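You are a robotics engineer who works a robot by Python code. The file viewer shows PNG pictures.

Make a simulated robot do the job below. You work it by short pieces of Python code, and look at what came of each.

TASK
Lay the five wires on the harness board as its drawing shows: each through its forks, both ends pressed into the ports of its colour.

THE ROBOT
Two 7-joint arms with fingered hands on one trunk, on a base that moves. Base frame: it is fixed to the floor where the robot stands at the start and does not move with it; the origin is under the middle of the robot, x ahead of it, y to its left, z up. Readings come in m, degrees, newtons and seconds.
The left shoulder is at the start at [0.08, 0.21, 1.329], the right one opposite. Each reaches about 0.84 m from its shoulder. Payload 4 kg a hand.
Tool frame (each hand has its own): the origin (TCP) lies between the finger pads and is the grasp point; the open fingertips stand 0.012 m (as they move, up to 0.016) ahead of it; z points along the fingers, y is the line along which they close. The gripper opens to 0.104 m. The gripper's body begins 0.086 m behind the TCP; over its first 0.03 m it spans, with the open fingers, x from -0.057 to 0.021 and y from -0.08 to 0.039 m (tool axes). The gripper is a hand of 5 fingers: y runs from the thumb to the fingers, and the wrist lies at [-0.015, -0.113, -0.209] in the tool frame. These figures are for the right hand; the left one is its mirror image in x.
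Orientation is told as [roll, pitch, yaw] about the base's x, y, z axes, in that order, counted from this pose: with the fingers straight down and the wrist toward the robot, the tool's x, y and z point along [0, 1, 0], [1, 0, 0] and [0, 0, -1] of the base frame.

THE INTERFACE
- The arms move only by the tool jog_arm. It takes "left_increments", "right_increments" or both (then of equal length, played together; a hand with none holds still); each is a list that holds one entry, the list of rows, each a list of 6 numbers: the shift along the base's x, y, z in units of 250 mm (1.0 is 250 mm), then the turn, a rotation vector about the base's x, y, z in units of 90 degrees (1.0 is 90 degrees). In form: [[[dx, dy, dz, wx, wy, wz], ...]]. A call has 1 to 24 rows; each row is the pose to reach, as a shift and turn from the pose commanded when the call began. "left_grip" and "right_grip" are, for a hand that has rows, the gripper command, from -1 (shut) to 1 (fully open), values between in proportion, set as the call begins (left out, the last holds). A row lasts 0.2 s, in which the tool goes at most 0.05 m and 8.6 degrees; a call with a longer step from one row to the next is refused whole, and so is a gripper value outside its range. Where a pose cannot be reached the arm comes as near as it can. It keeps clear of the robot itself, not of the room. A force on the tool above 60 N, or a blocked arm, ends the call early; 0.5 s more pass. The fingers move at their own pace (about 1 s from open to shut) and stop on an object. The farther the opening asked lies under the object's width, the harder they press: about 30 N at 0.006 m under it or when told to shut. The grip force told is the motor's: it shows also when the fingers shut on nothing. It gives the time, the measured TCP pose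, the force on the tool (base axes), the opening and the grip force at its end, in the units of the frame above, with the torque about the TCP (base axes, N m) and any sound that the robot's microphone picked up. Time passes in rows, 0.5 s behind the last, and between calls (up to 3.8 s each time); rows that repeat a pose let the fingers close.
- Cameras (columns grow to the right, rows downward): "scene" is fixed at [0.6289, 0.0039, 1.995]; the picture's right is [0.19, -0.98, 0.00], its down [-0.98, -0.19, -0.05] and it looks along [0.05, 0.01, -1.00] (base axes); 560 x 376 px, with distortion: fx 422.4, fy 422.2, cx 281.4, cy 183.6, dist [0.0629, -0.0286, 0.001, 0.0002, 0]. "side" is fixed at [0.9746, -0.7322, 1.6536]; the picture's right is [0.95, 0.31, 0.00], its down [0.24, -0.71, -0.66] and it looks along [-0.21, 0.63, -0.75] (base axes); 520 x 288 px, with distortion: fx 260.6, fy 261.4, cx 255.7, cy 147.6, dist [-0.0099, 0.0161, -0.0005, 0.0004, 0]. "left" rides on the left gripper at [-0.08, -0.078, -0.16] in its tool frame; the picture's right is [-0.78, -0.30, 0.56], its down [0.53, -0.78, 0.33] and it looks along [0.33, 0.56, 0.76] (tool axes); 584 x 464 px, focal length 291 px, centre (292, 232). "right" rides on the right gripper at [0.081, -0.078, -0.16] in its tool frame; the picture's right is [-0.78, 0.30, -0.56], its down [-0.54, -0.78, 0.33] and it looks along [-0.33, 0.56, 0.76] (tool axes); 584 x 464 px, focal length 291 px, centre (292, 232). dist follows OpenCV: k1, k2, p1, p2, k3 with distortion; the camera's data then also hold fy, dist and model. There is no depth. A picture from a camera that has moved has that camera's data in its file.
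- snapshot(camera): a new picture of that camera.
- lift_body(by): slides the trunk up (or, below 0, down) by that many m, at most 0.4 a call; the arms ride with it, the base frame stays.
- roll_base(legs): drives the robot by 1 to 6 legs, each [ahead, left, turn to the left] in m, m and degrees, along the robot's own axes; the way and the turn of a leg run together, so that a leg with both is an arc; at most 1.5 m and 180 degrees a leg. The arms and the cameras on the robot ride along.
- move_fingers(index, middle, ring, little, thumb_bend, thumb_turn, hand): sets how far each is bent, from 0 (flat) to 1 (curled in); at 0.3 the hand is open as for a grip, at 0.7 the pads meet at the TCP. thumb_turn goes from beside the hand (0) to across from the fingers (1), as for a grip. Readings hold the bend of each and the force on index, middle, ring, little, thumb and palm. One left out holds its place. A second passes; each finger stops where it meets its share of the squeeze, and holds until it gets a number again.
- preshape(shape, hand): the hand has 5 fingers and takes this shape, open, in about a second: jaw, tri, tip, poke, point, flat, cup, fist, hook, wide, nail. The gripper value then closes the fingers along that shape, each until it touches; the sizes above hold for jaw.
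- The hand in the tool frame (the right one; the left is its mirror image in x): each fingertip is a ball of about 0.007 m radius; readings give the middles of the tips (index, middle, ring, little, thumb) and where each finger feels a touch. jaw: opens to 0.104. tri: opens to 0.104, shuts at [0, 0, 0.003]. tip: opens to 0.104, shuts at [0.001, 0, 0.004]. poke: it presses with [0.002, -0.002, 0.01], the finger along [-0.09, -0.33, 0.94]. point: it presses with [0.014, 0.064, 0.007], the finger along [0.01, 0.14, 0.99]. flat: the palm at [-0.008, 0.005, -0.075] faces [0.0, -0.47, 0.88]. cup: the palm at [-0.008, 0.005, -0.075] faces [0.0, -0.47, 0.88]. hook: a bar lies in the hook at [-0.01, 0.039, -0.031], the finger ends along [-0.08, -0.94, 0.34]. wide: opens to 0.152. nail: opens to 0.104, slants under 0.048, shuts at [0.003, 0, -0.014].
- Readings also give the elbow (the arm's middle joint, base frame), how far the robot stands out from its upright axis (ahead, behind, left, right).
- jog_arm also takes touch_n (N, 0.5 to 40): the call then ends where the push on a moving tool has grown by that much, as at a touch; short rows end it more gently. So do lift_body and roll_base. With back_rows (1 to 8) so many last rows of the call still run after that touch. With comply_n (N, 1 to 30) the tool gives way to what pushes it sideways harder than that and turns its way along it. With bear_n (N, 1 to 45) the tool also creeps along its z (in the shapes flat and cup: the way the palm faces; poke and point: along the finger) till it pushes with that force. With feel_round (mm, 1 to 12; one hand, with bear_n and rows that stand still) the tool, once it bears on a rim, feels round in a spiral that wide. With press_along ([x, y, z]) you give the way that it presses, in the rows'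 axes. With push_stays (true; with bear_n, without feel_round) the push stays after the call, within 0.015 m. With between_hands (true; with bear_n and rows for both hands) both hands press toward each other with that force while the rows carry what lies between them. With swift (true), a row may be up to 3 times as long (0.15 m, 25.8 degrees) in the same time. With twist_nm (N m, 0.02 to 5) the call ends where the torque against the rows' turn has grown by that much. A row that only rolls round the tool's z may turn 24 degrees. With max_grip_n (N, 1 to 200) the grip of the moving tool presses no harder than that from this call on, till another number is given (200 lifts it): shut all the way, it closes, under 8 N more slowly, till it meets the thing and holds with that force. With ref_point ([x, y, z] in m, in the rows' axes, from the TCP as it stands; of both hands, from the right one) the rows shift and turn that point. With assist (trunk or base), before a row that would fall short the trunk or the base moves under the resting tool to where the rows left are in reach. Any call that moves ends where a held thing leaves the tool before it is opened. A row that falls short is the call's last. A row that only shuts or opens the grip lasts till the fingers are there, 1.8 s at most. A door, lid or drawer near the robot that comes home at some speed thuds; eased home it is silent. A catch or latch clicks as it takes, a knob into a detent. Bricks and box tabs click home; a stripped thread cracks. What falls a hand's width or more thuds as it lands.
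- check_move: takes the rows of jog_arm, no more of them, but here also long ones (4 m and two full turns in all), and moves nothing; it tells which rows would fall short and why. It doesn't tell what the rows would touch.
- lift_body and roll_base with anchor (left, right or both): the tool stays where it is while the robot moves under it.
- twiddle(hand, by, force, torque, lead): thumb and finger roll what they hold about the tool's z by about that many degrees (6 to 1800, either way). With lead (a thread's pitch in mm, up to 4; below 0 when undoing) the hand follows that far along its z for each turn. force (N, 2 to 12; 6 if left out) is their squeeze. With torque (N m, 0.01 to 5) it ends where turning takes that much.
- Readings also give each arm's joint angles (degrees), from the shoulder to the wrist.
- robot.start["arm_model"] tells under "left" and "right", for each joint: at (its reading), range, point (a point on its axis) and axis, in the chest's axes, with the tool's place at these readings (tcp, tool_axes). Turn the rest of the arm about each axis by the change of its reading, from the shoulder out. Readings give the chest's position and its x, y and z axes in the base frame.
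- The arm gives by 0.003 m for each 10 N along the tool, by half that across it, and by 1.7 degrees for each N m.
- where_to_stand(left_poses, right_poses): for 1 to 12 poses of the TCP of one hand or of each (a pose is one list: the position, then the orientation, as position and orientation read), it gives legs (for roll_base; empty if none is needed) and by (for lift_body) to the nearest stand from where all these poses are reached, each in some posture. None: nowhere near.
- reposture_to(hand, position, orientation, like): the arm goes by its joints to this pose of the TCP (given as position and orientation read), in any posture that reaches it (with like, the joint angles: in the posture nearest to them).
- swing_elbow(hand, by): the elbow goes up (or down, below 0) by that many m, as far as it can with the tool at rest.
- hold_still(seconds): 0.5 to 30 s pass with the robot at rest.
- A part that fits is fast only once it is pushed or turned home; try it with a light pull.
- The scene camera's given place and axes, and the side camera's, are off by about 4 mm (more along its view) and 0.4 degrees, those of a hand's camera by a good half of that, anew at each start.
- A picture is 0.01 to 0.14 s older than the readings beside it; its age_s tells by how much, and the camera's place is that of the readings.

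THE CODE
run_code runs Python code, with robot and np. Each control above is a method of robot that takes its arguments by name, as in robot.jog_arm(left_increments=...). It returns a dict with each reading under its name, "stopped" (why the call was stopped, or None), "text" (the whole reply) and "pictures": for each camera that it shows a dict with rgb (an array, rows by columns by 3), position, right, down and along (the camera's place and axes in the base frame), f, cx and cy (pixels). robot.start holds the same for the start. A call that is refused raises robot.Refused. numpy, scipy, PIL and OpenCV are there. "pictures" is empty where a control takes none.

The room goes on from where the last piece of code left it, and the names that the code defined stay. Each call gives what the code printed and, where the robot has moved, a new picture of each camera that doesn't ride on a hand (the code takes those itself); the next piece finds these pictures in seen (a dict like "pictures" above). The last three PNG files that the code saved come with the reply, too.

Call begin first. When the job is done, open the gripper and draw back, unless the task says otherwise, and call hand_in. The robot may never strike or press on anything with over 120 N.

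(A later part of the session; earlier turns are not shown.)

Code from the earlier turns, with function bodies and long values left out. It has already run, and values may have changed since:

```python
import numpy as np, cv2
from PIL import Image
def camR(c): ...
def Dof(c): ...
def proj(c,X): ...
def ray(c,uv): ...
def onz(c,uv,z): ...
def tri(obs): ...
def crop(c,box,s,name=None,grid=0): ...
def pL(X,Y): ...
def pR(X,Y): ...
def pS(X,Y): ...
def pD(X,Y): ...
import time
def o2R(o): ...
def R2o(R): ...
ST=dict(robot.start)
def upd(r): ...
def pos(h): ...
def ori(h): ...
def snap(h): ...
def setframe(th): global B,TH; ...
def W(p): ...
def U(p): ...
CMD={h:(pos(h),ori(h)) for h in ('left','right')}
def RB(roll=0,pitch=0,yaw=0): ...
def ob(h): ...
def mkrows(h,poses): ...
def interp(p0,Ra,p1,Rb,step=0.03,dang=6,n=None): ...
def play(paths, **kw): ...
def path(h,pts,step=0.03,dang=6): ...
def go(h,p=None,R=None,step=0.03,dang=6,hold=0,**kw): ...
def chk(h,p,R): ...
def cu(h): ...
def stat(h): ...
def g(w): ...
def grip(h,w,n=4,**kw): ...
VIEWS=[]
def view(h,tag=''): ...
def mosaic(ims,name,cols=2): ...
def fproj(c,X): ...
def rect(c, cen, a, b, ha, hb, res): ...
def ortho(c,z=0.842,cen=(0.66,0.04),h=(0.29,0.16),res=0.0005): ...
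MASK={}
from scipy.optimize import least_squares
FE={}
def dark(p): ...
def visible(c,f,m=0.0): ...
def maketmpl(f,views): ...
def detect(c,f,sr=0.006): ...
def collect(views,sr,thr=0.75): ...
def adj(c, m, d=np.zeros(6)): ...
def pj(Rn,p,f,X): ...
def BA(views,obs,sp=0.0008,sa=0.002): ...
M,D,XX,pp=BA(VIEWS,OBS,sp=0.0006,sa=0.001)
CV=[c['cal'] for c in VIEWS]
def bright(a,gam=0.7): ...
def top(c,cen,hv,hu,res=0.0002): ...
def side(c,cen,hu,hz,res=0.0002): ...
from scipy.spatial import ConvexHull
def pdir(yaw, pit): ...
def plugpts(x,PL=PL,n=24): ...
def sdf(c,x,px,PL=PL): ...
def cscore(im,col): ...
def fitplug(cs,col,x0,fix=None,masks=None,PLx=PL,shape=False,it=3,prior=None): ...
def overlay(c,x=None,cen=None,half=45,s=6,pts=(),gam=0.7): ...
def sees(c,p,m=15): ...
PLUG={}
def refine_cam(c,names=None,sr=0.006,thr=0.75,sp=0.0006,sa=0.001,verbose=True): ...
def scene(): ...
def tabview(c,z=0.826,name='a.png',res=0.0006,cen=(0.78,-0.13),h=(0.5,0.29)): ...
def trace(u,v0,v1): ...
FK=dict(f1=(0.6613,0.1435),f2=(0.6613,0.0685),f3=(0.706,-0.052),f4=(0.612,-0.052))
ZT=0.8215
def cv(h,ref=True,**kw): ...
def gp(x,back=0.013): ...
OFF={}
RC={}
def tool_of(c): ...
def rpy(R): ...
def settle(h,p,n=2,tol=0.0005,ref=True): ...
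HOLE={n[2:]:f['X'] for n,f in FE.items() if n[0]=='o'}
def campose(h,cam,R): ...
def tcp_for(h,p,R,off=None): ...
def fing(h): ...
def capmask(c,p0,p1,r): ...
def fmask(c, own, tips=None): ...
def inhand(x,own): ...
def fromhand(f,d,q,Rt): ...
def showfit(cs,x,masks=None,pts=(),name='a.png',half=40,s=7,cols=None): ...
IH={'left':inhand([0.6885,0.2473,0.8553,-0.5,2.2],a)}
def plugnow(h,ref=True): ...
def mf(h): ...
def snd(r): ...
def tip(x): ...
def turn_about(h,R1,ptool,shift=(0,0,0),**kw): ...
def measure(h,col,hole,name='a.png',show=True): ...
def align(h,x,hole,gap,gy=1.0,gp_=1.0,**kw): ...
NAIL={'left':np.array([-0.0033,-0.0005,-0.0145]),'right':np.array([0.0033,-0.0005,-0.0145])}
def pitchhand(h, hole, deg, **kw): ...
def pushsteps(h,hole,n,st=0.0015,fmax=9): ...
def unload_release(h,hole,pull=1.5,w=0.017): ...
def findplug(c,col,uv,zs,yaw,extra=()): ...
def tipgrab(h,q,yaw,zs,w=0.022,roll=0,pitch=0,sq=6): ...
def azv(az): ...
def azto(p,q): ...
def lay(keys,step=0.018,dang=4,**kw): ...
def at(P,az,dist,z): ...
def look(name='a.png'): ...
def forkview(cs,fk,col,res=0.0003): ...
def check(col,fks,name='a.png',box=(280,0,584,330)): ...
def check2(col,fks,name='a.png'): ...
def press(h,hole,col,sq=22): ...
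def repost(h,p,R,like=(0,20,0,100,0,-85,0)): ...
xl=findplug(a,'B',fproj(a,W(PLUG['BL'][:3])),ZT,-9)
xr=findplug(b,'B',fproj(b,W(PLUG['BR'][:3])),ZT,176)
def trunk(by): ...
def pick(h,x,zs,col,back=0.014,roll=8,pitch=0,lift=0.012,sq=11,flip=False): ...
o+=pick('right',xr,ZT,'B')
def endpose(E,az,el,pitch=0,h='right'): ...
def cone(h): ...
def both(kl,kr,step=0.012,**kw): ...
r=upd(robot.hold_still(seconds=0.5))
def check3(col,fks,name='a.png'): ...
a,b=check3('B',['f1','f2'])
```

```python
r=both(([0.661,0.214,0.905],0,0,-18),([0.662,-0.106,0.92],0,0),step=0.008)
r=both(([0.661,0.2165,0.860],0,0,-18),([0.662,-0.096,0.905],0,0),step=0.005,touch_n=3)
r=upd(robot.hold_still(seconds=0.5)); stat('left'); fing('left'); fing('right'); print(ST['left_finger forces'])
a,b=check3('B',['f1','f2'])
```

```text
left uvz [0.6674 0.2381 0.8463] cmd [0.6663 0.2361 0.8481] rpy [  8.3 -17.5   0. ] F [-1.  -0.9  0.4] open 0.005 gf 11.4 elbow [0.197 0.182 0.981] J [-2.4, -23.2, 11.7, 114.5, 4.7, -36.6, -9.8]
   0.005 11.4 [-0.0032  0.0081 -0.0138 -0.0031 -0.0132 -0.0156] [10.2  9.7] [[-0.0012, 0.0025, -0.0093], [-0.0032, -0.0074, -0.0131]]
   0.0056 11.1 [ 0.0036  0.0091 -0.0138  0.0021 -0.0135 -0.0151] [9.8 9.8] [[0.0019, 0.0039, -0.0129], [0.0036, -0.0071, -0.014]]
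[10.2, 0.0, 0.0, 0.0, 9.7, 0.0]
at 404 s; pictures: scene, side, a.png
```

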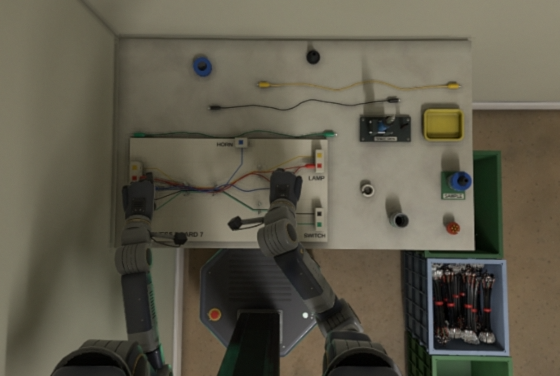

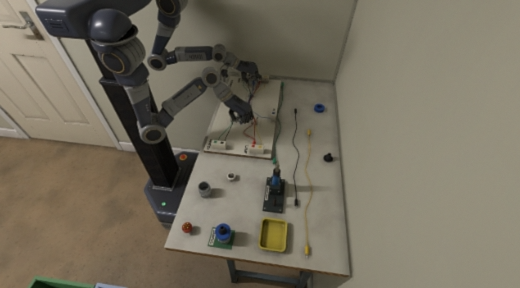

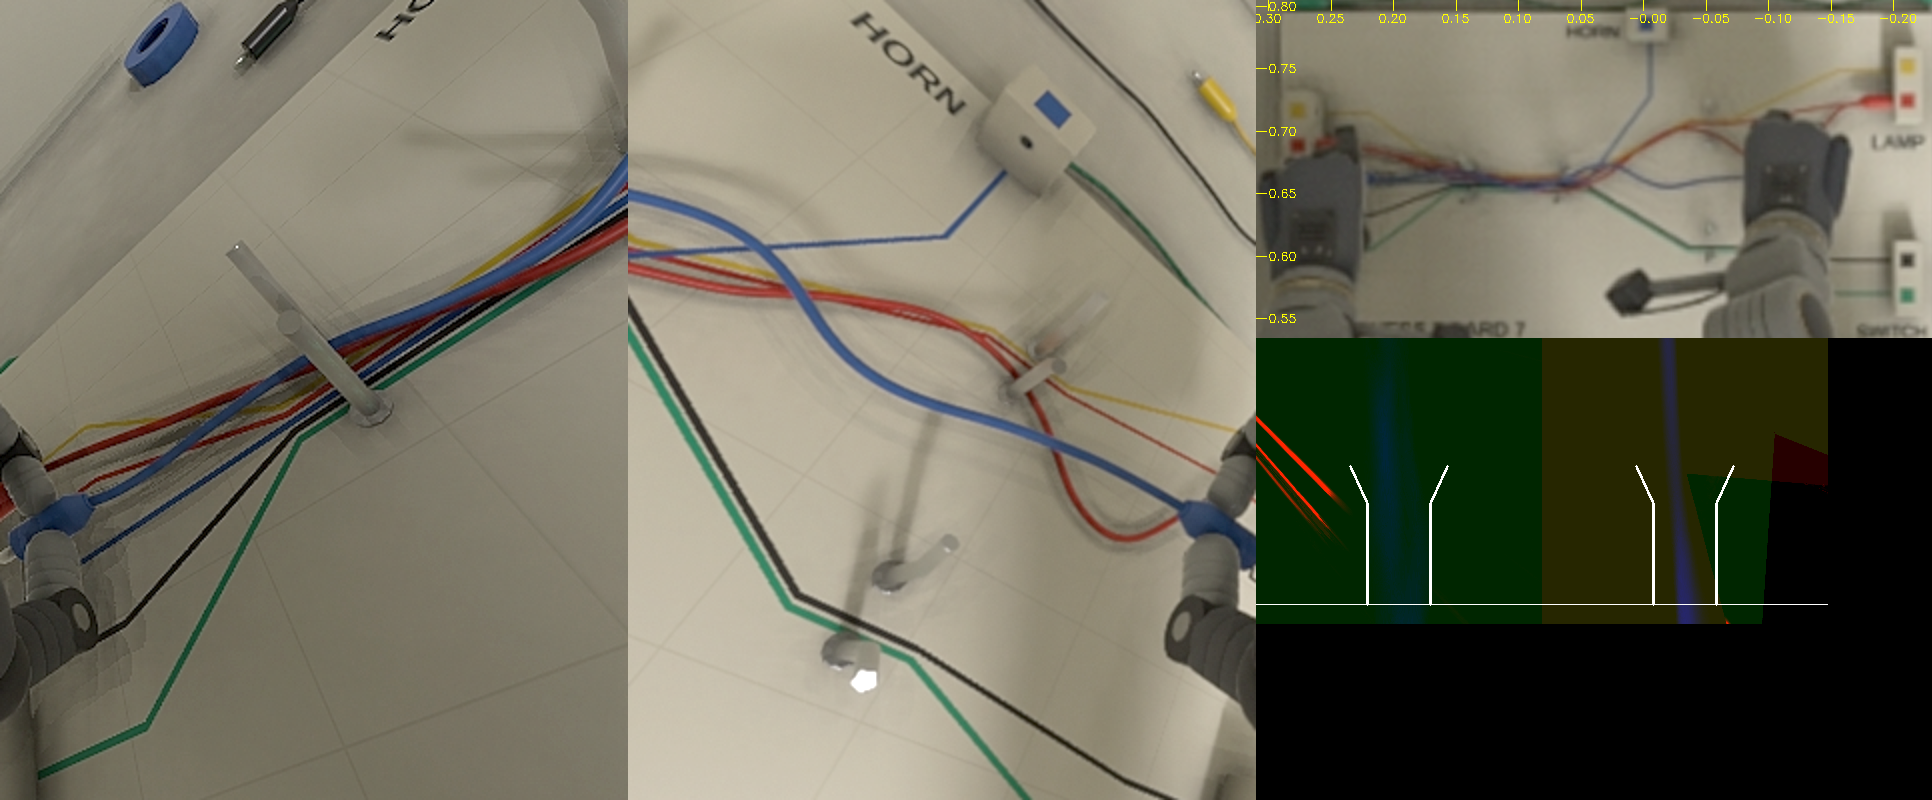

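```python
keys=[([0.68,-0.06,0.92],30,0,0),([0.71,-0.025,0.925],60,0,-10),([0.725,-0.002,0.92],85,0,-20)]
for k in keys:
    p,R=endpose(*k); print(p,p+U(R@OFF['right']),chk('right',p,R).split('\n')[0])
r=lay(keys,step=0.008,dang=4); stat('right'); fing('right'); fing('left')
x,cs=measure('left','B','mB'); Image.fromarray(bright(cs[1]['rgb'])).save('b.png')
```

```text
[ 0.691  -0.0764  0.9071] [ 0.5721 -0.027   1.0543] every row is in reach
[ 0.7288 -0.0318  0.9125] [ 0.589  -0.0695  1.0439] every row is in reach
[0.7451 0.0019 0.9083] [ 0.6325 -0.1125  1.0199] every row is in reach
right uvz [0.7446 0.0005 0.9074] cmd [0.7451 0.0019 0.9083] rpy [ -7.8 -19.8  85. ] F [-0.1 -0.1 -0.1] open 0.0056 gf 11.4 elbow [ 0.446 -0.276  0.975] J [13.8, 26.8, -33.5, 81.6, 63.1, -71.9, -68.0]
   0.0056 11.4 [ 0.0045  0.0082 -0.0137  0.0021 -0.0135 -0.0151] [9.6 9.6] [[0.002, 0.0035, -0.0132], [0.0036, -0.008, -0.0139]]
   0.005 11.1 [-0.0032  0.0081 -0.0138 -0.0031 -0.0132 -0.0156] [10.2  9.7] [[-0.0011, 0.0026, -0.0099], [-0.0031, -0.008, -0.0134]]
plug [0.6618 0.2459 0.8574] [1.3 3.3] tip-hole mm [  0.3 -12.3   1.3] inhand [  9.3  -2.5 -11.3] [ 1.   -0.    0.08]
at 409 s; pictures: scene, side, a.png, b.png
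```

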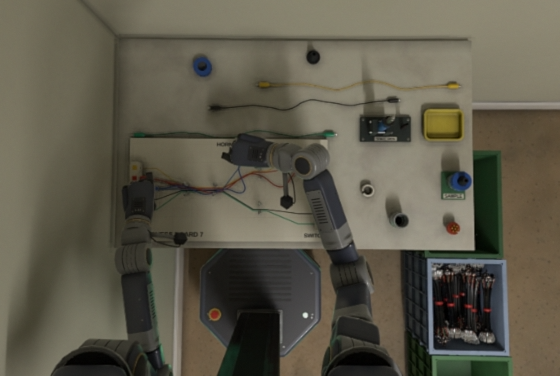

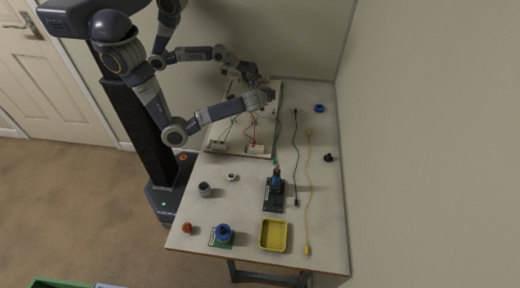

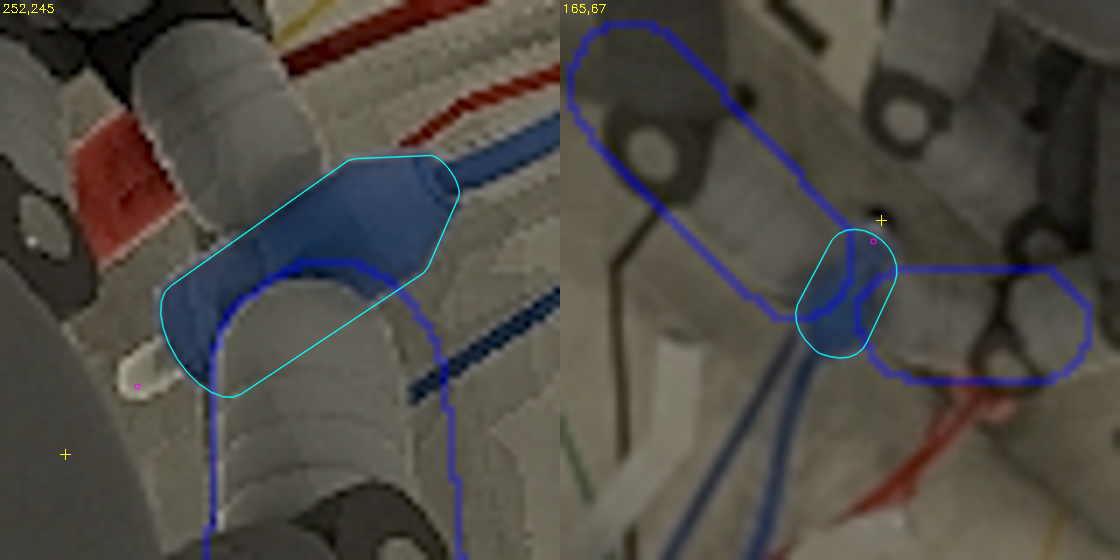

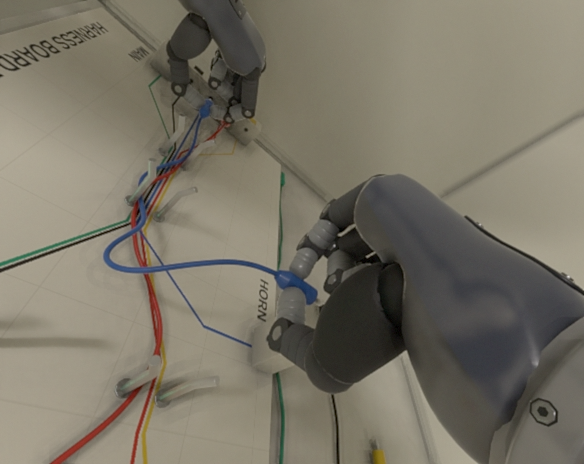

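```python
align('left',x,'mB',0.003,gp_=0.6)
x,cs=measure('left','B','mB',show=False)
align('left',x,'mB',0.002,0.5,0.3)
x,cs=measure('left','B','mB','b.png'); stat('left'); print(ST['left_finger forces'])
e=tip(x)-HOLE['mB']
if abs(e[0])<0.0012 and abs(e[2])<0.0012:
    ok=press('left','mB','B',sq=20); print(ok)
    x,cs=measure('left','B','mB')
```

```text
plug [0.6598 0.2557 0.8548] [1.8 3.7] tip-hole mm [-1.8 -2.5 -1.2] inhand [  9.9  -2.2 -10.9] [ 1.   -0.03  0.03]
plug [0.6621 0.2552 0.856 ] [-1.   0.6] tip-hole mm [ 1.  -3.  -0.4] inhand [  9.8  -2.  -10.7] [ 1.   -0.    0.07]
left uvz [0.6698 0.2477 0.8469] cmd [0.6671 0.2451 0.8489] rpy [  4.7 -17.8  -1.2] F [-0.6  0.4  0.8] open 0.0051 gf 11.1 elbow [0.201 0.195 0.983] J [-8.5, -23.0, 21.7, 113.7, 18.7, -37.8, -18.3]
[10.0, 0.0, 0.0, 0.0, 9.7, 0.1]
cmd [0.6671 0.2471 0.8489] face-hole mm [  2.3 -10.7   0.8] F [-0.2  0.1 -0.1] [10.2, 0.0, 0.0, 0.0, 9.8, 0.1] []
cmd [0.6671 0.2491 0.8489] face-hole mm [ 3.3 -7.9  0.2] F [-0.3 -0.3 -0.2] [10.1, 0.0, 0.1, 0.1, 9.8, 0.0] []
cmd [0.6671 0.2511 0.8489] face-hole mm [ 2.4 -8.   0.4] F [ 0.3 -3.9 -0.3] [10.8, 0.0, 0.0, 0.0, 9.8, 0.1] []
   0.0047 20.2 [-0.0039  0.0071 -0.013  -0.0028 -0.0119 -0.0151] [18.3 17.3] [[-0.0012, 0.0033, -0.0106], [-0.0023, -0.0074, -0.0109]]
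cmd [0.6671 0.2536 0.8489] face-hole mm [ 2.7 -6.8  0.9] F [ 1.1 -6.4 -0.9] [18.4, 0.0, 0.0, 0.0, 17.5, 0.0] []
cmd [0.6671 0.2561 0.8489] face-hole mm [ 2.6 -5.1  1.7] F [ 1.8 -9.8 -1.2] [18.8, 0.0, 0.0, 0.0, 17.7, 0.0] []
cmd [0.6671 0.2586 0.8489] face-hole mm [ 2.6 -4.4  1.7] F [  1.3 -11.3  -0.6] [19.0, 0.1, 0.1, 0.0, 18.2, 0.0] []
cmd [0.6671 0.2611 0.8489] face-hole mm [ 2.5 -2.2  1.4] F [  1.9 -12.7  -1.5] [19.1, 0.0, 0.0, 0.1, 19.3, 0.1] []
cmd [0.6671 0.2636 0.8489] face-hole mm [ 2.8 -1.6  0.4] F [  0.3 -14.   -2.4] [19.0, 0.1, 0.0, 0.1, 20.5, 0.0] []
cmd [0.6671 0.2661 0.8489] face-hole mm [2.5 1.4 0.5] F [  0.1 -13.9  -2. ] [19.1, 0.0, 0.0, 0.1, 20.9, 0.0] []
cmd [0.6671 0.2686 0.8489] face-hole mm [1.6 2.6 1.5] F [  0.4 -15.   -1.2] [19.3, 0.1, 0.0, 0.0, 21.3, 0.0] []
cmd [0.6671 0.2711 0.8489] face-hole mm [2.2 6.8 1.3] F [ -0.4 -16.7  -0.3] [20.1, 0.0, 0.0, 0.0, 23.5, 0.1] []
   0.0039 20.5 [-0.004   0.0074 -0.0145 -0.0081 -0.012  -0.0155] [20.1 23.5] [[-0.0063, 0.0034, -0.01], [-0.0085, -0.0068, -0.0107]]
False
plug [0.6638 0.2591 0.8569] [ 5.1 12.6] tip-hole mm [1.8 0.7 2.3] inhand [ -5.   -1.7 -10.7] [ 0.99 -0.04 -0.16]
at 420 s; pictures: scene, side, b.png, a.png
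```

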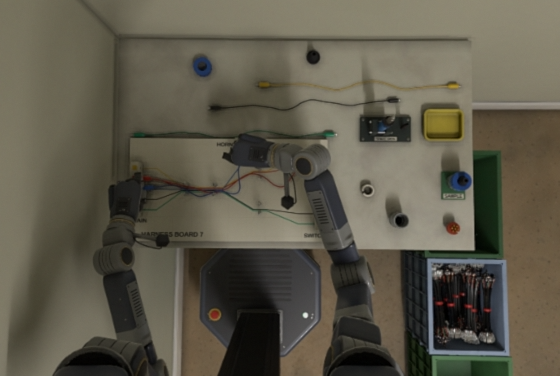

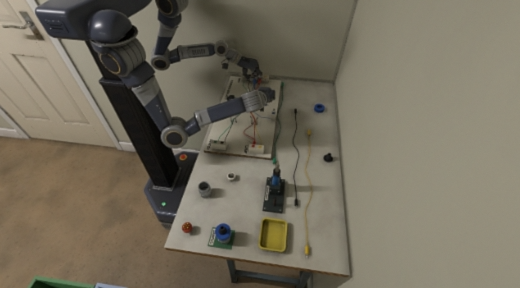

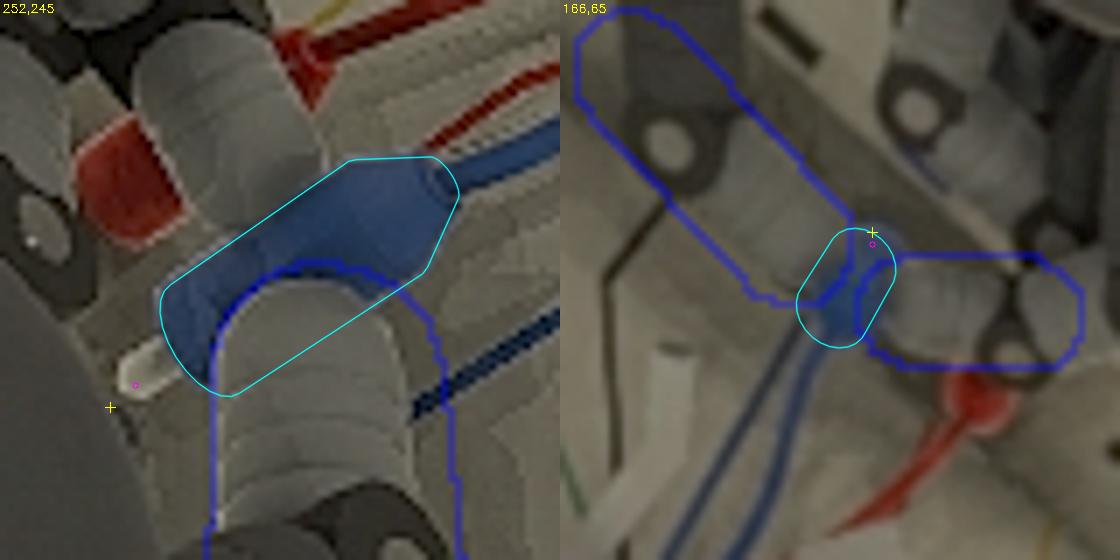

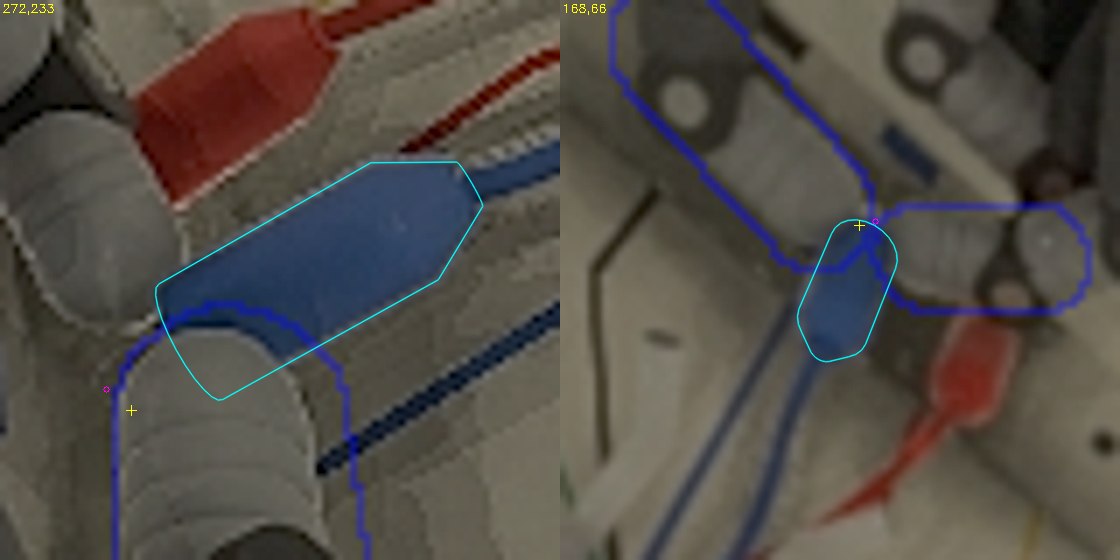

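```python
go('left',cu('left')+[0,-0.012,0],step=0.003,max_grip_n=8); fing('left')
r=go('left',cu('left')+[-0.006,-0.012,0],step=0.003); fing('left')
r=turn_about('left',RB(4,-3,-10),NAIL['left'],[-0.022,-0.004,0]); stat('left'); fing('left')
r=go('left',cu('left')-[0,0,0.022],step=0.002,touch_n=2); stat('left')
r=grip('left',0.021,n=5)
r=go('left',cu('left')+[0,0,0.03],step=0.005,hold=2)
a=cv('left'); b=cv('right'); mosaic([bright(a['rgb']),bright(b['rgb'])],'a.png'); fing('right')
```

```text
0.0024 7.8 [-0.0051  0.0049 -0.016  -0.0034 -0.0101 -0.0163] [4.2 7.8] [[-0.003, -0.0001, -0.0146], [-0.0041, -0.0039, -0.0145]]
   0.0 4.1 [-0.003   0.0051 -0.0137 -0.0029 -0.0105 -0.015 ] [2.9 3.2] [[-0.0035, -0.0007, -0.0137], [-0.0046, -0.0044, -0.0124]]
left uvz [0.6353 0.2465 0.8485] cmd [0.6361 0.2427 0.8481] rpy [  3.9  -2.7 -10. ] F [ 0.1  0.1 -0.9] open 0.0 gf 3.6 elbow [0.236 0.192 0.964] J [-12.6, -16.4, 31.3, 116.8, 23.1, -65.2, -28.5]
   0.0 3.6 [-0.003   0.0051 -0.0137 -0.0029 -0.0105 -0.015 ] [3.1 3. ] [[-0.0044, 0.0006, -0.0128], [-0.0033, -0.004, -0.013]]
STOPPED: stopped in row 8 (left hand): the force on the tool changed by as much as was asked; the commanded pose now lies on the row's line, as far along as the tool got
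left uvz [0.6361 0.2449 0.8362] cmd [0.6361 0.2449 0.8362] rpy [ 3.9 -2.8 -9.9] F [-0.2  0.2  1.4] open 0.0 gf 5.7 elbow [0.231 0.193 0.969] J [-12.7, -17.0, 30.5, 115.1, 23.1, -62.7, -28.6]
refine left 4 med px 0.14 shift mm [ 1.1  1.4 -0.6] deg [0.04 0.04 0.  ]
refine right 14 med px 0.07 shift mm [-0.6  0.8  0.2] deg [ 0.05  0.05 -0.01]
   0.0057 11.2 [ 0.0053  0.0084 -0.0142  0.0041 -0.0131 -0.0155] [8.7 9.4] [[0.0033, 0.0038, -0.0122], [0.0044, -0.0079, -0.0122]]
at 431 s; pictures: scene, side, a.png
```

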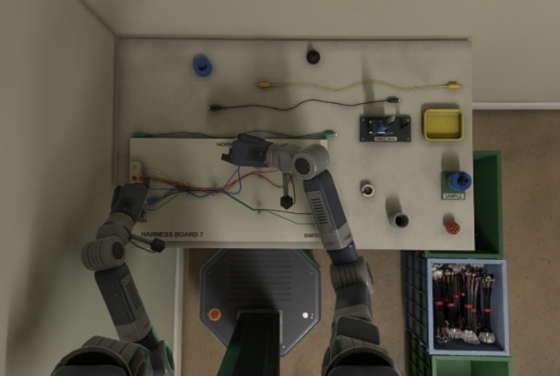

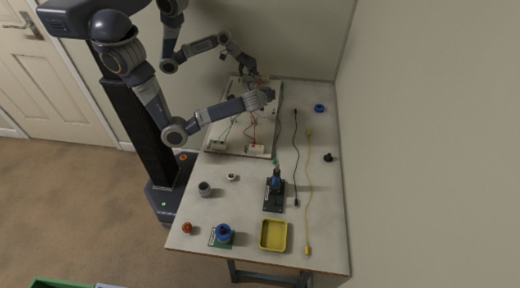

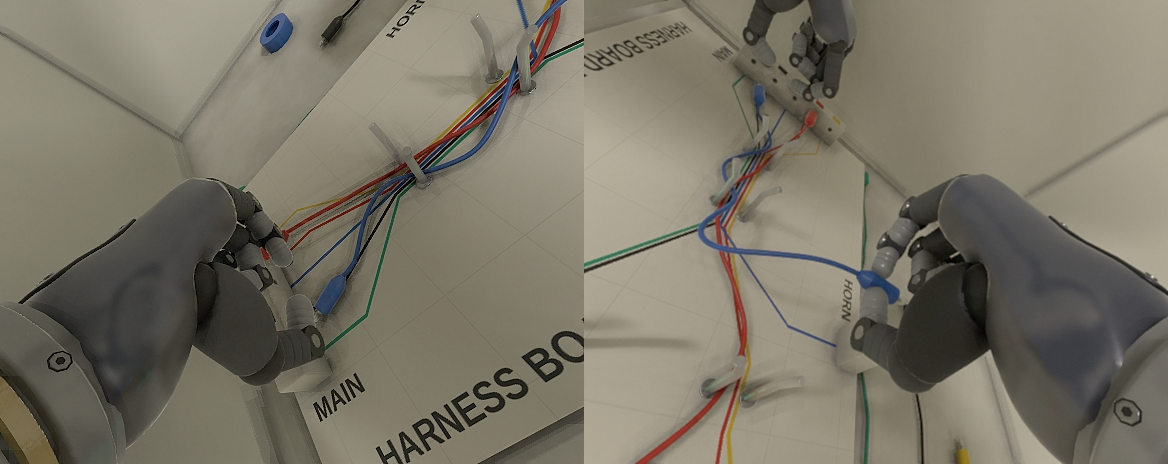

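```python
ZB=float(np.mean([f['X'][2] for n,f in FE.items() if n[0]=='p'])); print(ZB)
BOX=[((0.585,0.737),(0.265,0.291),0.871),((0.705,0.773),(-0.225,-0.198),0.871),((0.549,0.617),(-0.225,-0.198),0.871),((0.774,0.80),(-0.022,0.019),0.871)]
for u,v in FK.values():
    BOX+=[((u-0.021,u-0.006),(v-0.006,v+0.006),0.889),((u+0.006,u+0.021),(v-0.006,v+0.006),0.889)]
def occl(c):
    m=MASK[c['hand']].copy()
    if 'tips' in c and c['hand']!='none':
        mm=np.zeros_like(m); poly=np.array([(230,215),(305,245),(305,275),(330,320),(330,360),(265,390),(200,340)])
        if c['hand']=='right': poly[:,0]=584-poly[:,0]
        if c['tips'][0][2]<-0.008 or c['tips'][0][1]<0.04: cv2.fillPoly(m,[poly.astype(np.int32)],1)
    for (u0,u1),(v0,v1),z in BOX:
        X=W(np.array([(u,v,zz) for u in(u0,u1) for v in(v0,v1) for zz in(ZB,z)]))
        if ((X-c['position'])@c['along']).min()<0.02: continue
        uv=fproj(c,X); cv2.fillConvexPoly(m,np.round(uv[ConvexHull(uv).vertices]).clip(-5000,5000).astype(np.int32),1)
    return m
def normim(im):
    f=im.astype(np.float32); k=cv2.getStructuringElement(cv2.MORPH_ELLIPSE,(25,25))
    bg=cv2.GaussianBlur(cv2.morphologyEx(cv2.GaussianBlur(f,(0,0),1),cv2.MORPH_CLOSE,k),(0,0),2); return f/(bg+1)
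TR=0.0003; TU=np.arange(0.797,0.522,-TR); TV=np.arange(0.301,-0.236,-TR)
GX=W(np.stack(list(np.meshgrid(TU,TV,indexing='ij'))+[np.full((len(TU),len(TV)),ZB)],-1))
acc=np.zeros(GX.shape,np.float32); ws=np.zeros(GX.shape[:2],np.float32)
for c in CV:
    uv=fproj(c,GX).astype(np.float32); m=cv2.dilate(occl(c),np.ones((5,5),np.uint8)); m[:3]=1;m[-3:]=1;m[:,:3]=1;m[:,-3:]=1
    ok=cv2.remap(cv2.GaussianBlur(1-m.astype(np.float32),(0,0),2)*(1-m),uv[...,0],uv[...,1],cv2.INTER_LINEAR,borderValue=0)
    d=GX-c['position']; dist=np.linalg.norm(d,axis=2); zc=d@c['along']
    w=ok*(zc>0.03)*((-d[...,2]/dist)/dist*0.25)**6*(1 if c['hand']=='left' else 0.3)
    acc+=w[...,None]*cv2.remap(normim(c['rgb']),uv[...,0],uv[...,1],cv2.INTER_CUBIC); ws+=w
TEX=np.where(ws[...,None]>1e-6,acc/(ws[...,None]+1e-12),1).astype(np.float32)
Image.fromarray((TEX*220).clip(0,255).astype(np.uint8)).save('a.png')
def boardpts(c,px):
    R=camR(c); d=np.c_[(px[:,0]-c['cx'])/c['f'],(px[:,1]-c['cy'])/c['f'],np.ones(len(px))]@R
    t=(ZB-c['position'][2])/np.minimum(d[:,2],-1e-3); return c['position']+d*t[:,None]
def render(c,ss=2):
    xs=(np.arange(584*ss)+.5)/ss-.5; ys=(np.arange(464*ss)+.5)/ss-.5; xx,yy=np.meshgrid(xs,ys)
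    X=U(boardpts(c,np.c_[xx.ravel(),yy.ravel()])).reshape(464*ss,584*ss,3)
    mx=((TV[0]-X[...,1])/TR).astype(np.float32); my=((TU[0]-X[...,0])/TR).astype(np.float32)
    im=cv2.remap(TEX,mx,my,cv2.INTER_LINEAR,borderValue=(1,1,1)); ins=((mx>0)&(my>0)&(mx<len(TV))&(my<len(TU))).astype(np.float32)
    return cv2.resize(im,(584,464),interpolation=cv2.INTER_AREA),cv2.resize(ins,(584,464),interpolation=cv2.INTER_AREA)>0.99
def patchobs(c,hw=5,sr=3,thr=0.9):
    T,ins=render(c); I=cv2.GaussianBlur(normim(c['rgb']),(0,0),1.0 if c['hand']=='left' else 0.5); T=cv2.GaussianBlur(T,(0,0),0.8)
    ok=cv2.erode((ins&(occl(c)==0)).astype(np.uint8),np.ones((2*hw+3,2*hw+3),np.uint8)); e=hw+sr+1; ok[:e]=0;ok[-e:]=0;ok[:,:e]=0;ok[:,-e:]=0
    dk=1-T.min(2); out=[]
    for y0 in range(0,464,10):
        for x0 in range(0,584,10):
            blk=dk[y0:y0+10,x0:x0+10]*ok[y0:y0+10,x0:x0+10]
            if blk.max()<0.15: continue
            i,j=np.unravel_index(blk.argmax(),blk.shape); y,x=y0+i,x0+j
            t=T[y-hw:y+hw+1,x-hw:x+hw+1]; gx=np.gradient(t,axis=1); gy=np.gradient(t,axis=0)
            J=np.c_[gx.ravel(),gy.ravel()]; Hs=J.T@J; ev,evec=np.linalg.eigh(Hs)
            m=cv2.matchTemplate(I[y-hw-sr:y+hw+sr+1,x-hw-sr:x+hw+sr+1],t,cv2.TM_CCOEFF_NORMED)
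            dy,dx=np.mgrid[-sr:sr+1,-sr:sr+1]; a,b=np.unravel_index((m-0.003*(dx**2+dy**2)).argmax(),m.shape); s=np.array([b-sr,a-sr],float)
            tc=(t-t.mean((0,1))).ravel()
            for it in range(3):
                p=cv2.getRectSubPix(I,(2*hw+1,2*hw+1),(float(x+s[0]),float(y+s[1]))); pc=(p-p.mean((0,1))).ravel()
                ncc=pc@tc/np.sqrt((pc@pc)*(tc@tc)+1e-12)
                if ncc<0.6: break
                pc*=np.sqrt((tc@tc)/(pc@pc)); s-=np.linalg.solve(Hs+0.05*ev[1]*np.eye(2),J.T@(pc-tc))
            if ncc<thr or np.abs(s).max()>sr+0.5: continue
            wv=np.sqrt(ev/ev[1]); wv[0]=wv[0] if wv[0]>0.45 else 0
            out.append((np.array([x,y],float),s,(evec*wv).T))
    return out
def refine2(c,verbose=True,sp=0.0008,sa=0.0015):
    c0=c; tot=np.zeros(6)
    po=patchobs(c); X=boardpts(c,np.array([o[0] for o in po]).reshape(-1,2)); uv=np.array([o[0]+o[1] for o in po]).reshape(-1,2); Lw=np.array([o[2] for o in po]).reshape(-1,2,2)*0.5
    ob=[(f['X'],d[0]) for n,f in FE.items() if n[0]!='p' for d in[detect(c,f,0.003)] if d and d[1]>0.78]
    if ob: X=np.vstack([X,W(np.array([o[0] for o in ob]))]); uv=np.vstack([uv,[o[1] for o in ob]]); Lw=np.concatenate([Lw,np.tile(np.eye(2),(len(ob),1,1))])
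    if len(X)==0:
        if verbose: print('no features')
        return c
    def res(d): return np.r_[np.einsum('nij,nj->ni',Lw,fproj(adj(c,np.zeros(6),d*0.001),X)-uv).ravel()/0.1,d[:3]*0.001/sp,d[3:]*0.001/sa]
    s=least_squares(res,np.zeros(6),loss='soft_l1',f_scale=1.5); s=least_squares(res,s.x,loss='cauchy',f_scale=2)
    r=np.linalg.norm(s.fun[:-6].reshape(-1,2),axis=1)*0.2
    if verbose: print('refine2',c['hand'],len(po),len(ob),'med px %.2f'%np.median(r),'shift mm',np.round(U(s.x[:3]),1),'deg',np.round(np.degrees(s.x[3:]*0.001),2))
    return adj(c,np.zeros(6),s.x*0.001)
def calv(c):
    c2=adj(c,M[c['hand']]); c2['cx']=292+pp[0]; c2['cy']=232+pp[1]; return c2
t0=time.time()
for c in [v for v in VIEWS if v['hand']=='left'][-17:-1]:
    c1=refine_cam(calv(c),sr=0.003,verbose=False); c2=refine2(calv(c)); print('   TCP raw/old/new',tool_of(calv(c))[0],tool_of(c1)[0],tool_of(c2)[0],'cmd',U(c['cmd'][0]))
print(time.time()-t0)
```

```text
0.836660023450325
refine2 left 119 2 med px 0.05 shift mm [ 0.8  1.2 -0.4] deg [ 0.02 -0.11 -0.03]
   TCP raw/old/new [0.6669 0.2374 0.8463] [0.6679 0.2383 0.8462] [0.668  0.2386 0.8461] cmd [0.6663 0.2361 0.8481]
refine2 left 118 0 med px 0.04 shift mm [1.3 0.2 0.4] deg [-0.   -0.13 -0.02]
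   TCP raw/old/new [0.6653 0.247  0.8441] [0.6653 0.247  0.8441] [0.6668 0.2471 0.8447] cmd [0.6656 0.2449 0.8474]
refine2 left 97 0 med px 0.05 shift mm [2.2 0.3 0. ] deg [ 0.04 -0.16  0.05]
   TCP raw/old/new [0.6673 0.2461 0.8457] [0.6673 0.2461 0.8457] [0.6698 0.2465 0.8461] cmd [0.6671 0.2451 0.8489]
refine2 left 137 0 med px 0.05 shift mm [ 0.4  0.5 -0. ] deg [ 0.08 -0.14 -0.11]
   TCP raw/old/new [0.6684 0.2474 0.8466] [0.6688 0.2475 0.8471] [0.6693 0.2477 0.847 ] cmd [0.6671 0.2471 0.8489]
refine2 left 122 0 med px 0.08 shift mm [ 0.8 -1.   1.2] deg [ 0.05 -0.06  0.01]
   TCP raw/old/new [0.6683 0.2507 0.8461] [0.6698 0.2503 0.8464] [0.6692 0.2499 0.8474] cmd [0.6671 0.2491 0.8489]
refine2 left 129 0 med px 0.06 shift mm [ 1.8 -0.7 -1.1] deg [ 0.09 -0.15 -0.06]
   TCP raw/old/new [0.6669 0.2509 0.8471] [0.6689 0.2502 0.8466] [0.6691 0.2503 0.8465] cmd [0.6671 0.2511 0.8489]
refine2 left 129 0 med px 0.07 shift mm [ 1.8 -0.6 -1.1] deg [ 0.08 -0.16 -0.07]
   TCP raw/old/new [0.6669 0.2509 0.8471] [0.6689 0.2501 0.8466] [0.6692 0.2503 0.8465] cmd [0.6671 0.2511 0.8489]
refine2 left 127 0 med px 0.04 shift mm [1.6 0.6 0.8] deg [0.01 0.02 0.  ]
   TCP raw/old/new [0.6675 0.251  0.8463] [0.6691 0.2513 0.8472] [0.6691 0.2516 0.8471] cmd [0.6671 0.2536 0.8489]
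refine2 left 133 0 med px 0.06 shift mm [1.1 0.1 0.3] deg [ 0.01 -0.05 -0.02]
   TCP raw/old/new [0.6678 0.2528 0.8474] [0.6691 0.253  0.848 ] [0.6691 0.2529 0.8479] cmd [0.6671 0.2561 0.8489]
refine2 left 129 0 med px 0.07 shift mm [ 0.9 -0.1  0.3] deg [-0.03 -0.03 -0.03]
   TCP raw/old/new [0.668  0.254  0.8476] [0.669  0.2537 0.848 ] [0.6691 0.2537 0.8479] cmd [0.6671 0.2586 0.8489]
refine2 left 136 0 med px 0.05 shift mm [1.1 0.4 0.2] deg [ 0.05 -0.12  0.06]
   TCP raw/old/new [0.6676 0.2553 0.8471] [0.6689 0.2559 0.8477] [0.6689 0.2559 0.8476] cmd [0.6671 0.2611 0.8489]
refine2 left 123 0 med px 0.05 shift mm [ 2.  -0.8  0.1] deg [ 0.05 -0.03 -0.02]
   TCP raw/old/new [0.667  0.2573 0.8467] [0.6692 0.2565 0.8468] [0.6691 0.2565 0.8469] cmd [0.6671 0.2636 0.8489]
refine2 left 120 0 med px 0.04 shift mm [ 1.2 -1.1  1. ] deg [ 0.07  0.04 -0.06]
   TCP raw/old/new [0.6674 0.2601 0.8464] [0.669  0.2595 0.8468] [0.6687 0.259  0.8475] cmd [0.6671 0.2661 0.8489]
refine2 left 115 0 med px 0.04 shift mm [ 2.2 -0.9  0.5] deg [-0.02  0.03  0.  ]
   TCP raw/old/new [0.6663 0.2621 0.8469] [0.6681 0.2607 0.8478] [0.6684 0.2611 0.8473] cmd [0.6671 0.2686 0.8489]
refine2 left 137 0 med px 0.04 shift mm [ 0.3 -0.5  0.9] deg [ 0.03 -0.01 -0.06]
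   TCP raw/old/new [0.6682 0.2653 0.8468] [0.6687 0.2649 0.8476] [0.6687 0.2647 0.8478] cmd [0.6671 0.2711 0.8489]
refine2 left 138 0 med px 0.04 shift mm [ 0.3 -0.5  0.9] deg [ 0.04 -0.01 -0.06]
   TCP raw/old/new [0.6682 0.2654 0.8469] [0.6687 0.2649 0.8477] [0.6686 0.2648 0.8478] cmd [0.6671 0.2711 0.8489]
15.369296550750732
at 431 s; pictures: a.png
```

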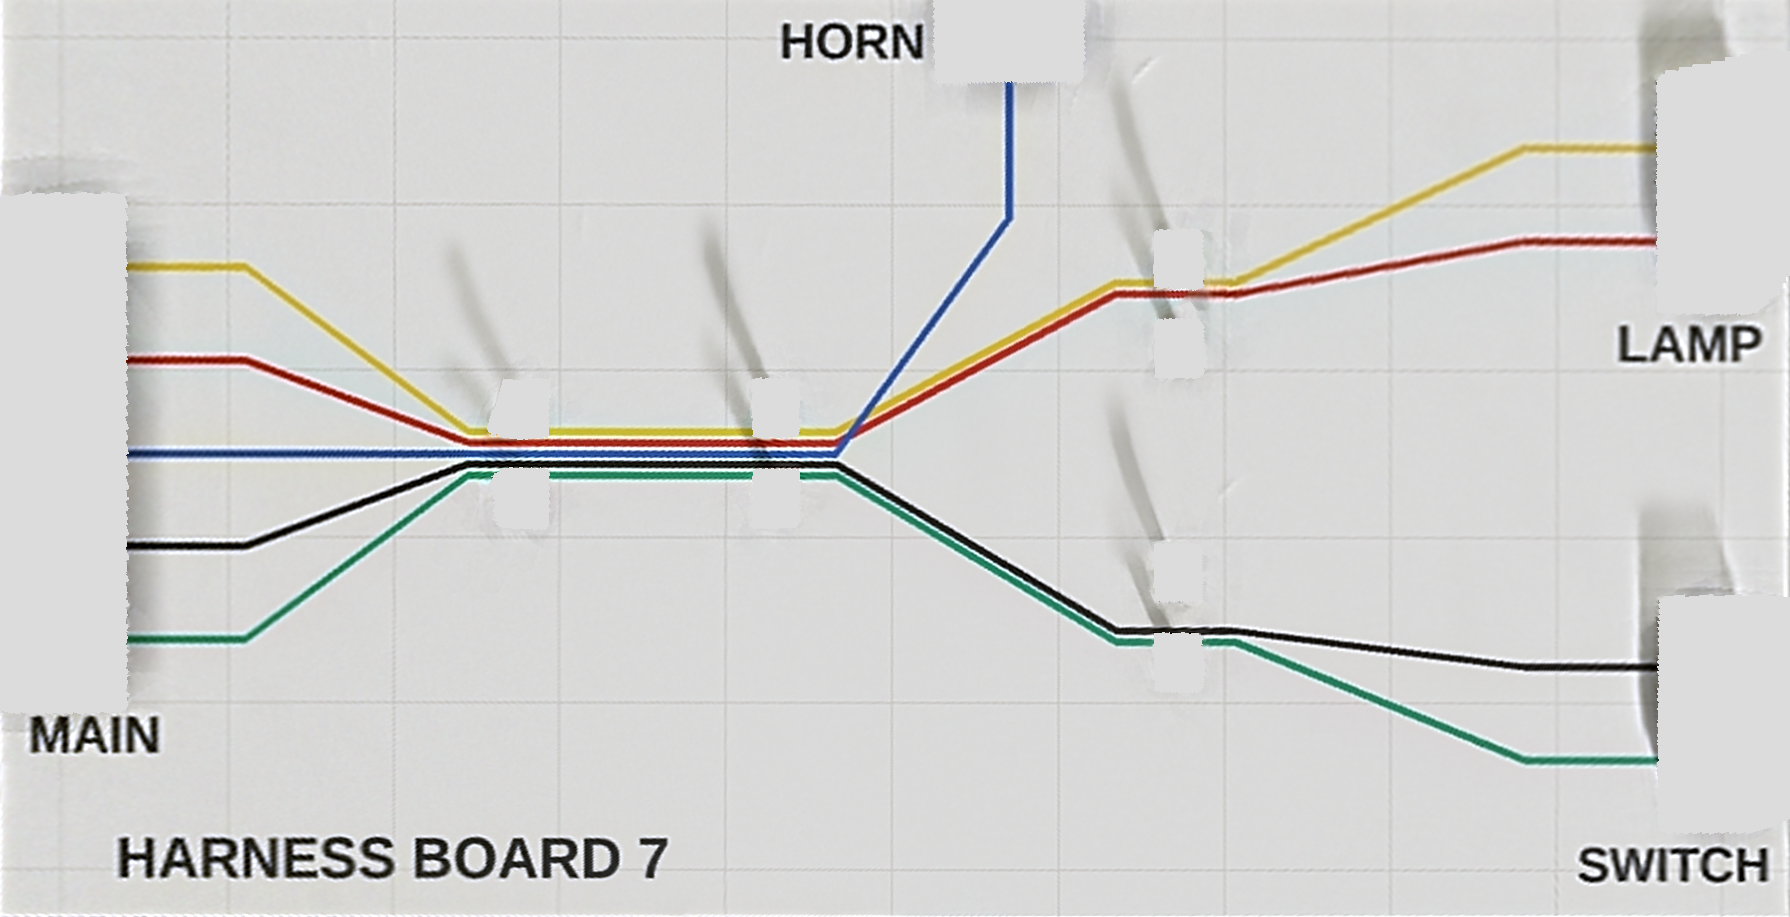

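```python
def cv(h,ref=True,**kw):
    c2=calv(view(h))
    return refine2(c2,**kw) if ref else c2
def fakecam(h,p,R):
    Rc=RC[h]@R.T; return dict(position=W(p)+R@OFF[h],right=Rc[0],down=Rc[1],along=Rc[2],f=291.1,cx=292,cy=232,hand=h)
Ro=RB(0,-30,0); po=campose('left',(0.555,0.035,1.02),Ro); print(po,fproj(fakecam('left',po,Ro),W(HOLE['hB'])),chk('left',po,Ro).split('\n')[0])
r=lay([([0.722,-0.002,0.905],90,0,0)],step=0.006); fing('right')
go('left',(0.64,0.21,0.93),RB(0,-15,0)); go('left',po,Ro,step=0.015,hold=2); stat('left'); stat('right')
x,cs=measure('right','B','hB'); Image.fromarray(bright(cs[1]['rgb'])).save('b.png')
```

```text
[0.7021 0.1154 0.9205] [457.0006 206.4086] every row is in reach
   0.005 10.8 [ 0.0031  0.007  -0.0141  0.0049 -0.0129 -0.0152] [8.7 8.9] [[0.0026, 0.0038, -0.0111], [0.0043, -0.0066, -0.0116]]
left uvz [0.7018 0.1166 0.922 ] cmd [0.7021 0.1154 0.9205] rpy [  0.4 -29.9   0.1] F [ 1.2 -0.7 -0.2] open 0.0212 gf 0.0 elbow [0.213 0.194 0.976] J [-6.6, -20.2, -7.5, 120.0, -24.4, -35.4, 23.0]
right uvz [ 0.7416 -0.0024  0.8889] cmd [ 0.7416 -0.0007  0.8921] rpy [-7.6  0.  90. ] F [-0.1  0.4  0. ] open 0.0051 gf 10.9 elbow [ 0.493 -0.276  1.001] J [8.0, 35.9, -40.0, 78.6, 50.0, -79.7, -58.1]
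plug [ 0.7515 -0.0019  0.9012] [-85.1   3.7] tip-hole mm [-15.8   0.6  45.2] inhand [-10.   -1.6 -10.4] [-0.99  0.09  0.07]
at 436 s; pictures: scene, side, a.png, b.png
```

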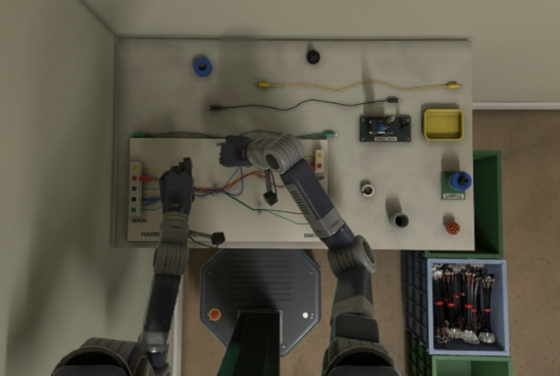

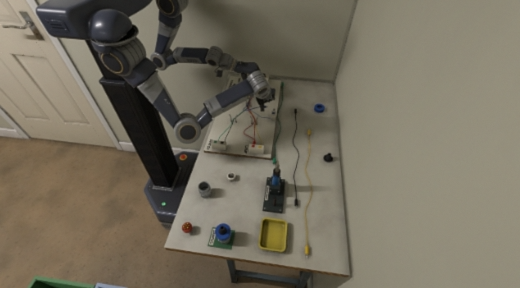

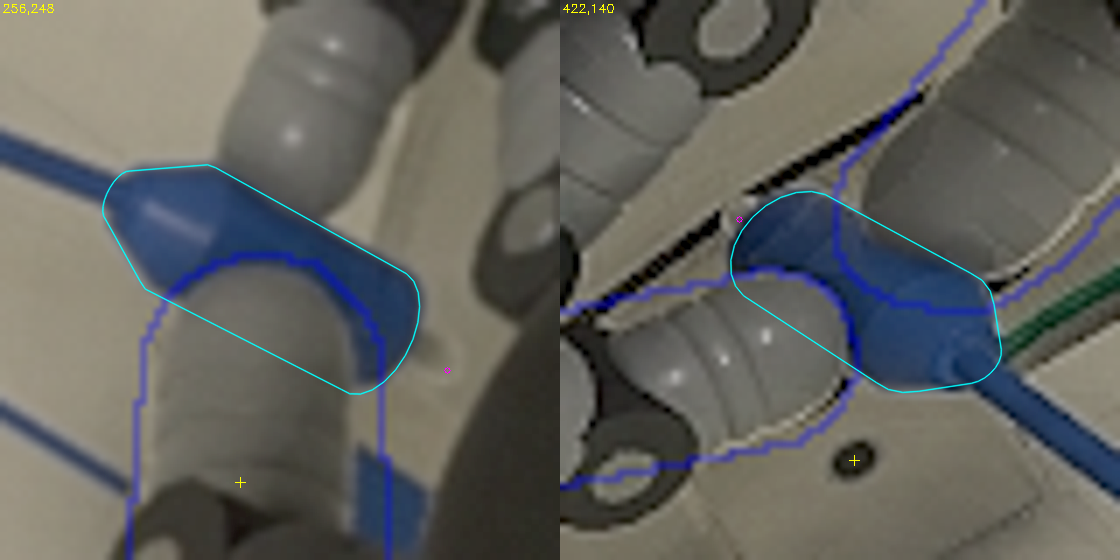

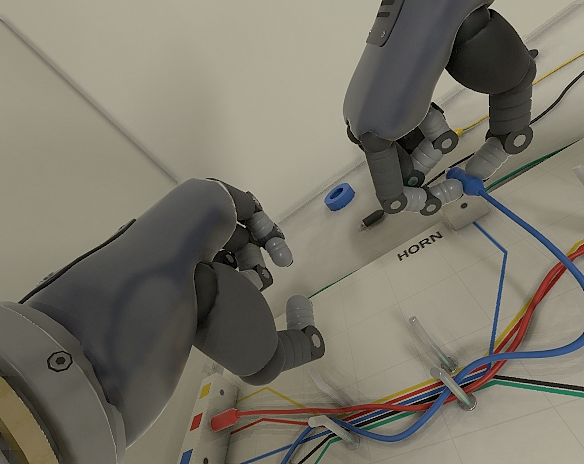

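```python
HOLE['hUp']=HOLE['hB']+[0,0,0.04]
align('right',x,'hUp',0.006,gp_=0.7,gy=0.8)
r=go('right',cu('right')-[0,0,0.04],step=0.005,touch_n=2.5)
x,cs=measure('right','B','hB',show=False)
align('right',x,'hB',0.002,0.5,0.5)
x,cs=measure('right','B','hB'); stat('right'); fing('right'); print(ST['right_finger forces'])
```

```text
plug [ 0.7594 -0.0016  0.8567] [-90.1   2.4] tip-hole mm [-7.8  0.1  0.5] inhand [ -9.1  -2.2 -10.4] [-1.    0.07  0.05]
plug [ 0.7653 -0.0037  0.8553] [-95.4   1. ] tip-hole mm [-2.  -2.8 -1.1] inhand [-8.5 -3.5 -9.7] [-1.   -0.02  0.05]
right uvz [ 0.7567 -0.0006  0.8446] cmd [ 0.7566 -0.0003  0.8476] rpy [-4.2  0.3 85.8] F [ 0.4 -0.2  0.7] open 0.0048 gf 11.0 elbow [ 0.495 -0.267  0.998] J [5.7, 36.1, -38.8, 68.5, 50.4, -73.8, -59.3]
   0.0048 11.0 [ 0.0049  0.0084 -0.0135  0.0052 -0.0125 -0.0153] [8.  8.3] [[0.0047, 0.0028, -0.0116], [0.0041, -0.0071, -0.0122]]
[8.0, 0.0, 0.0, 0.0, 8.3, 0.1]
at 444 s; pictures: scene, side, a.png
```

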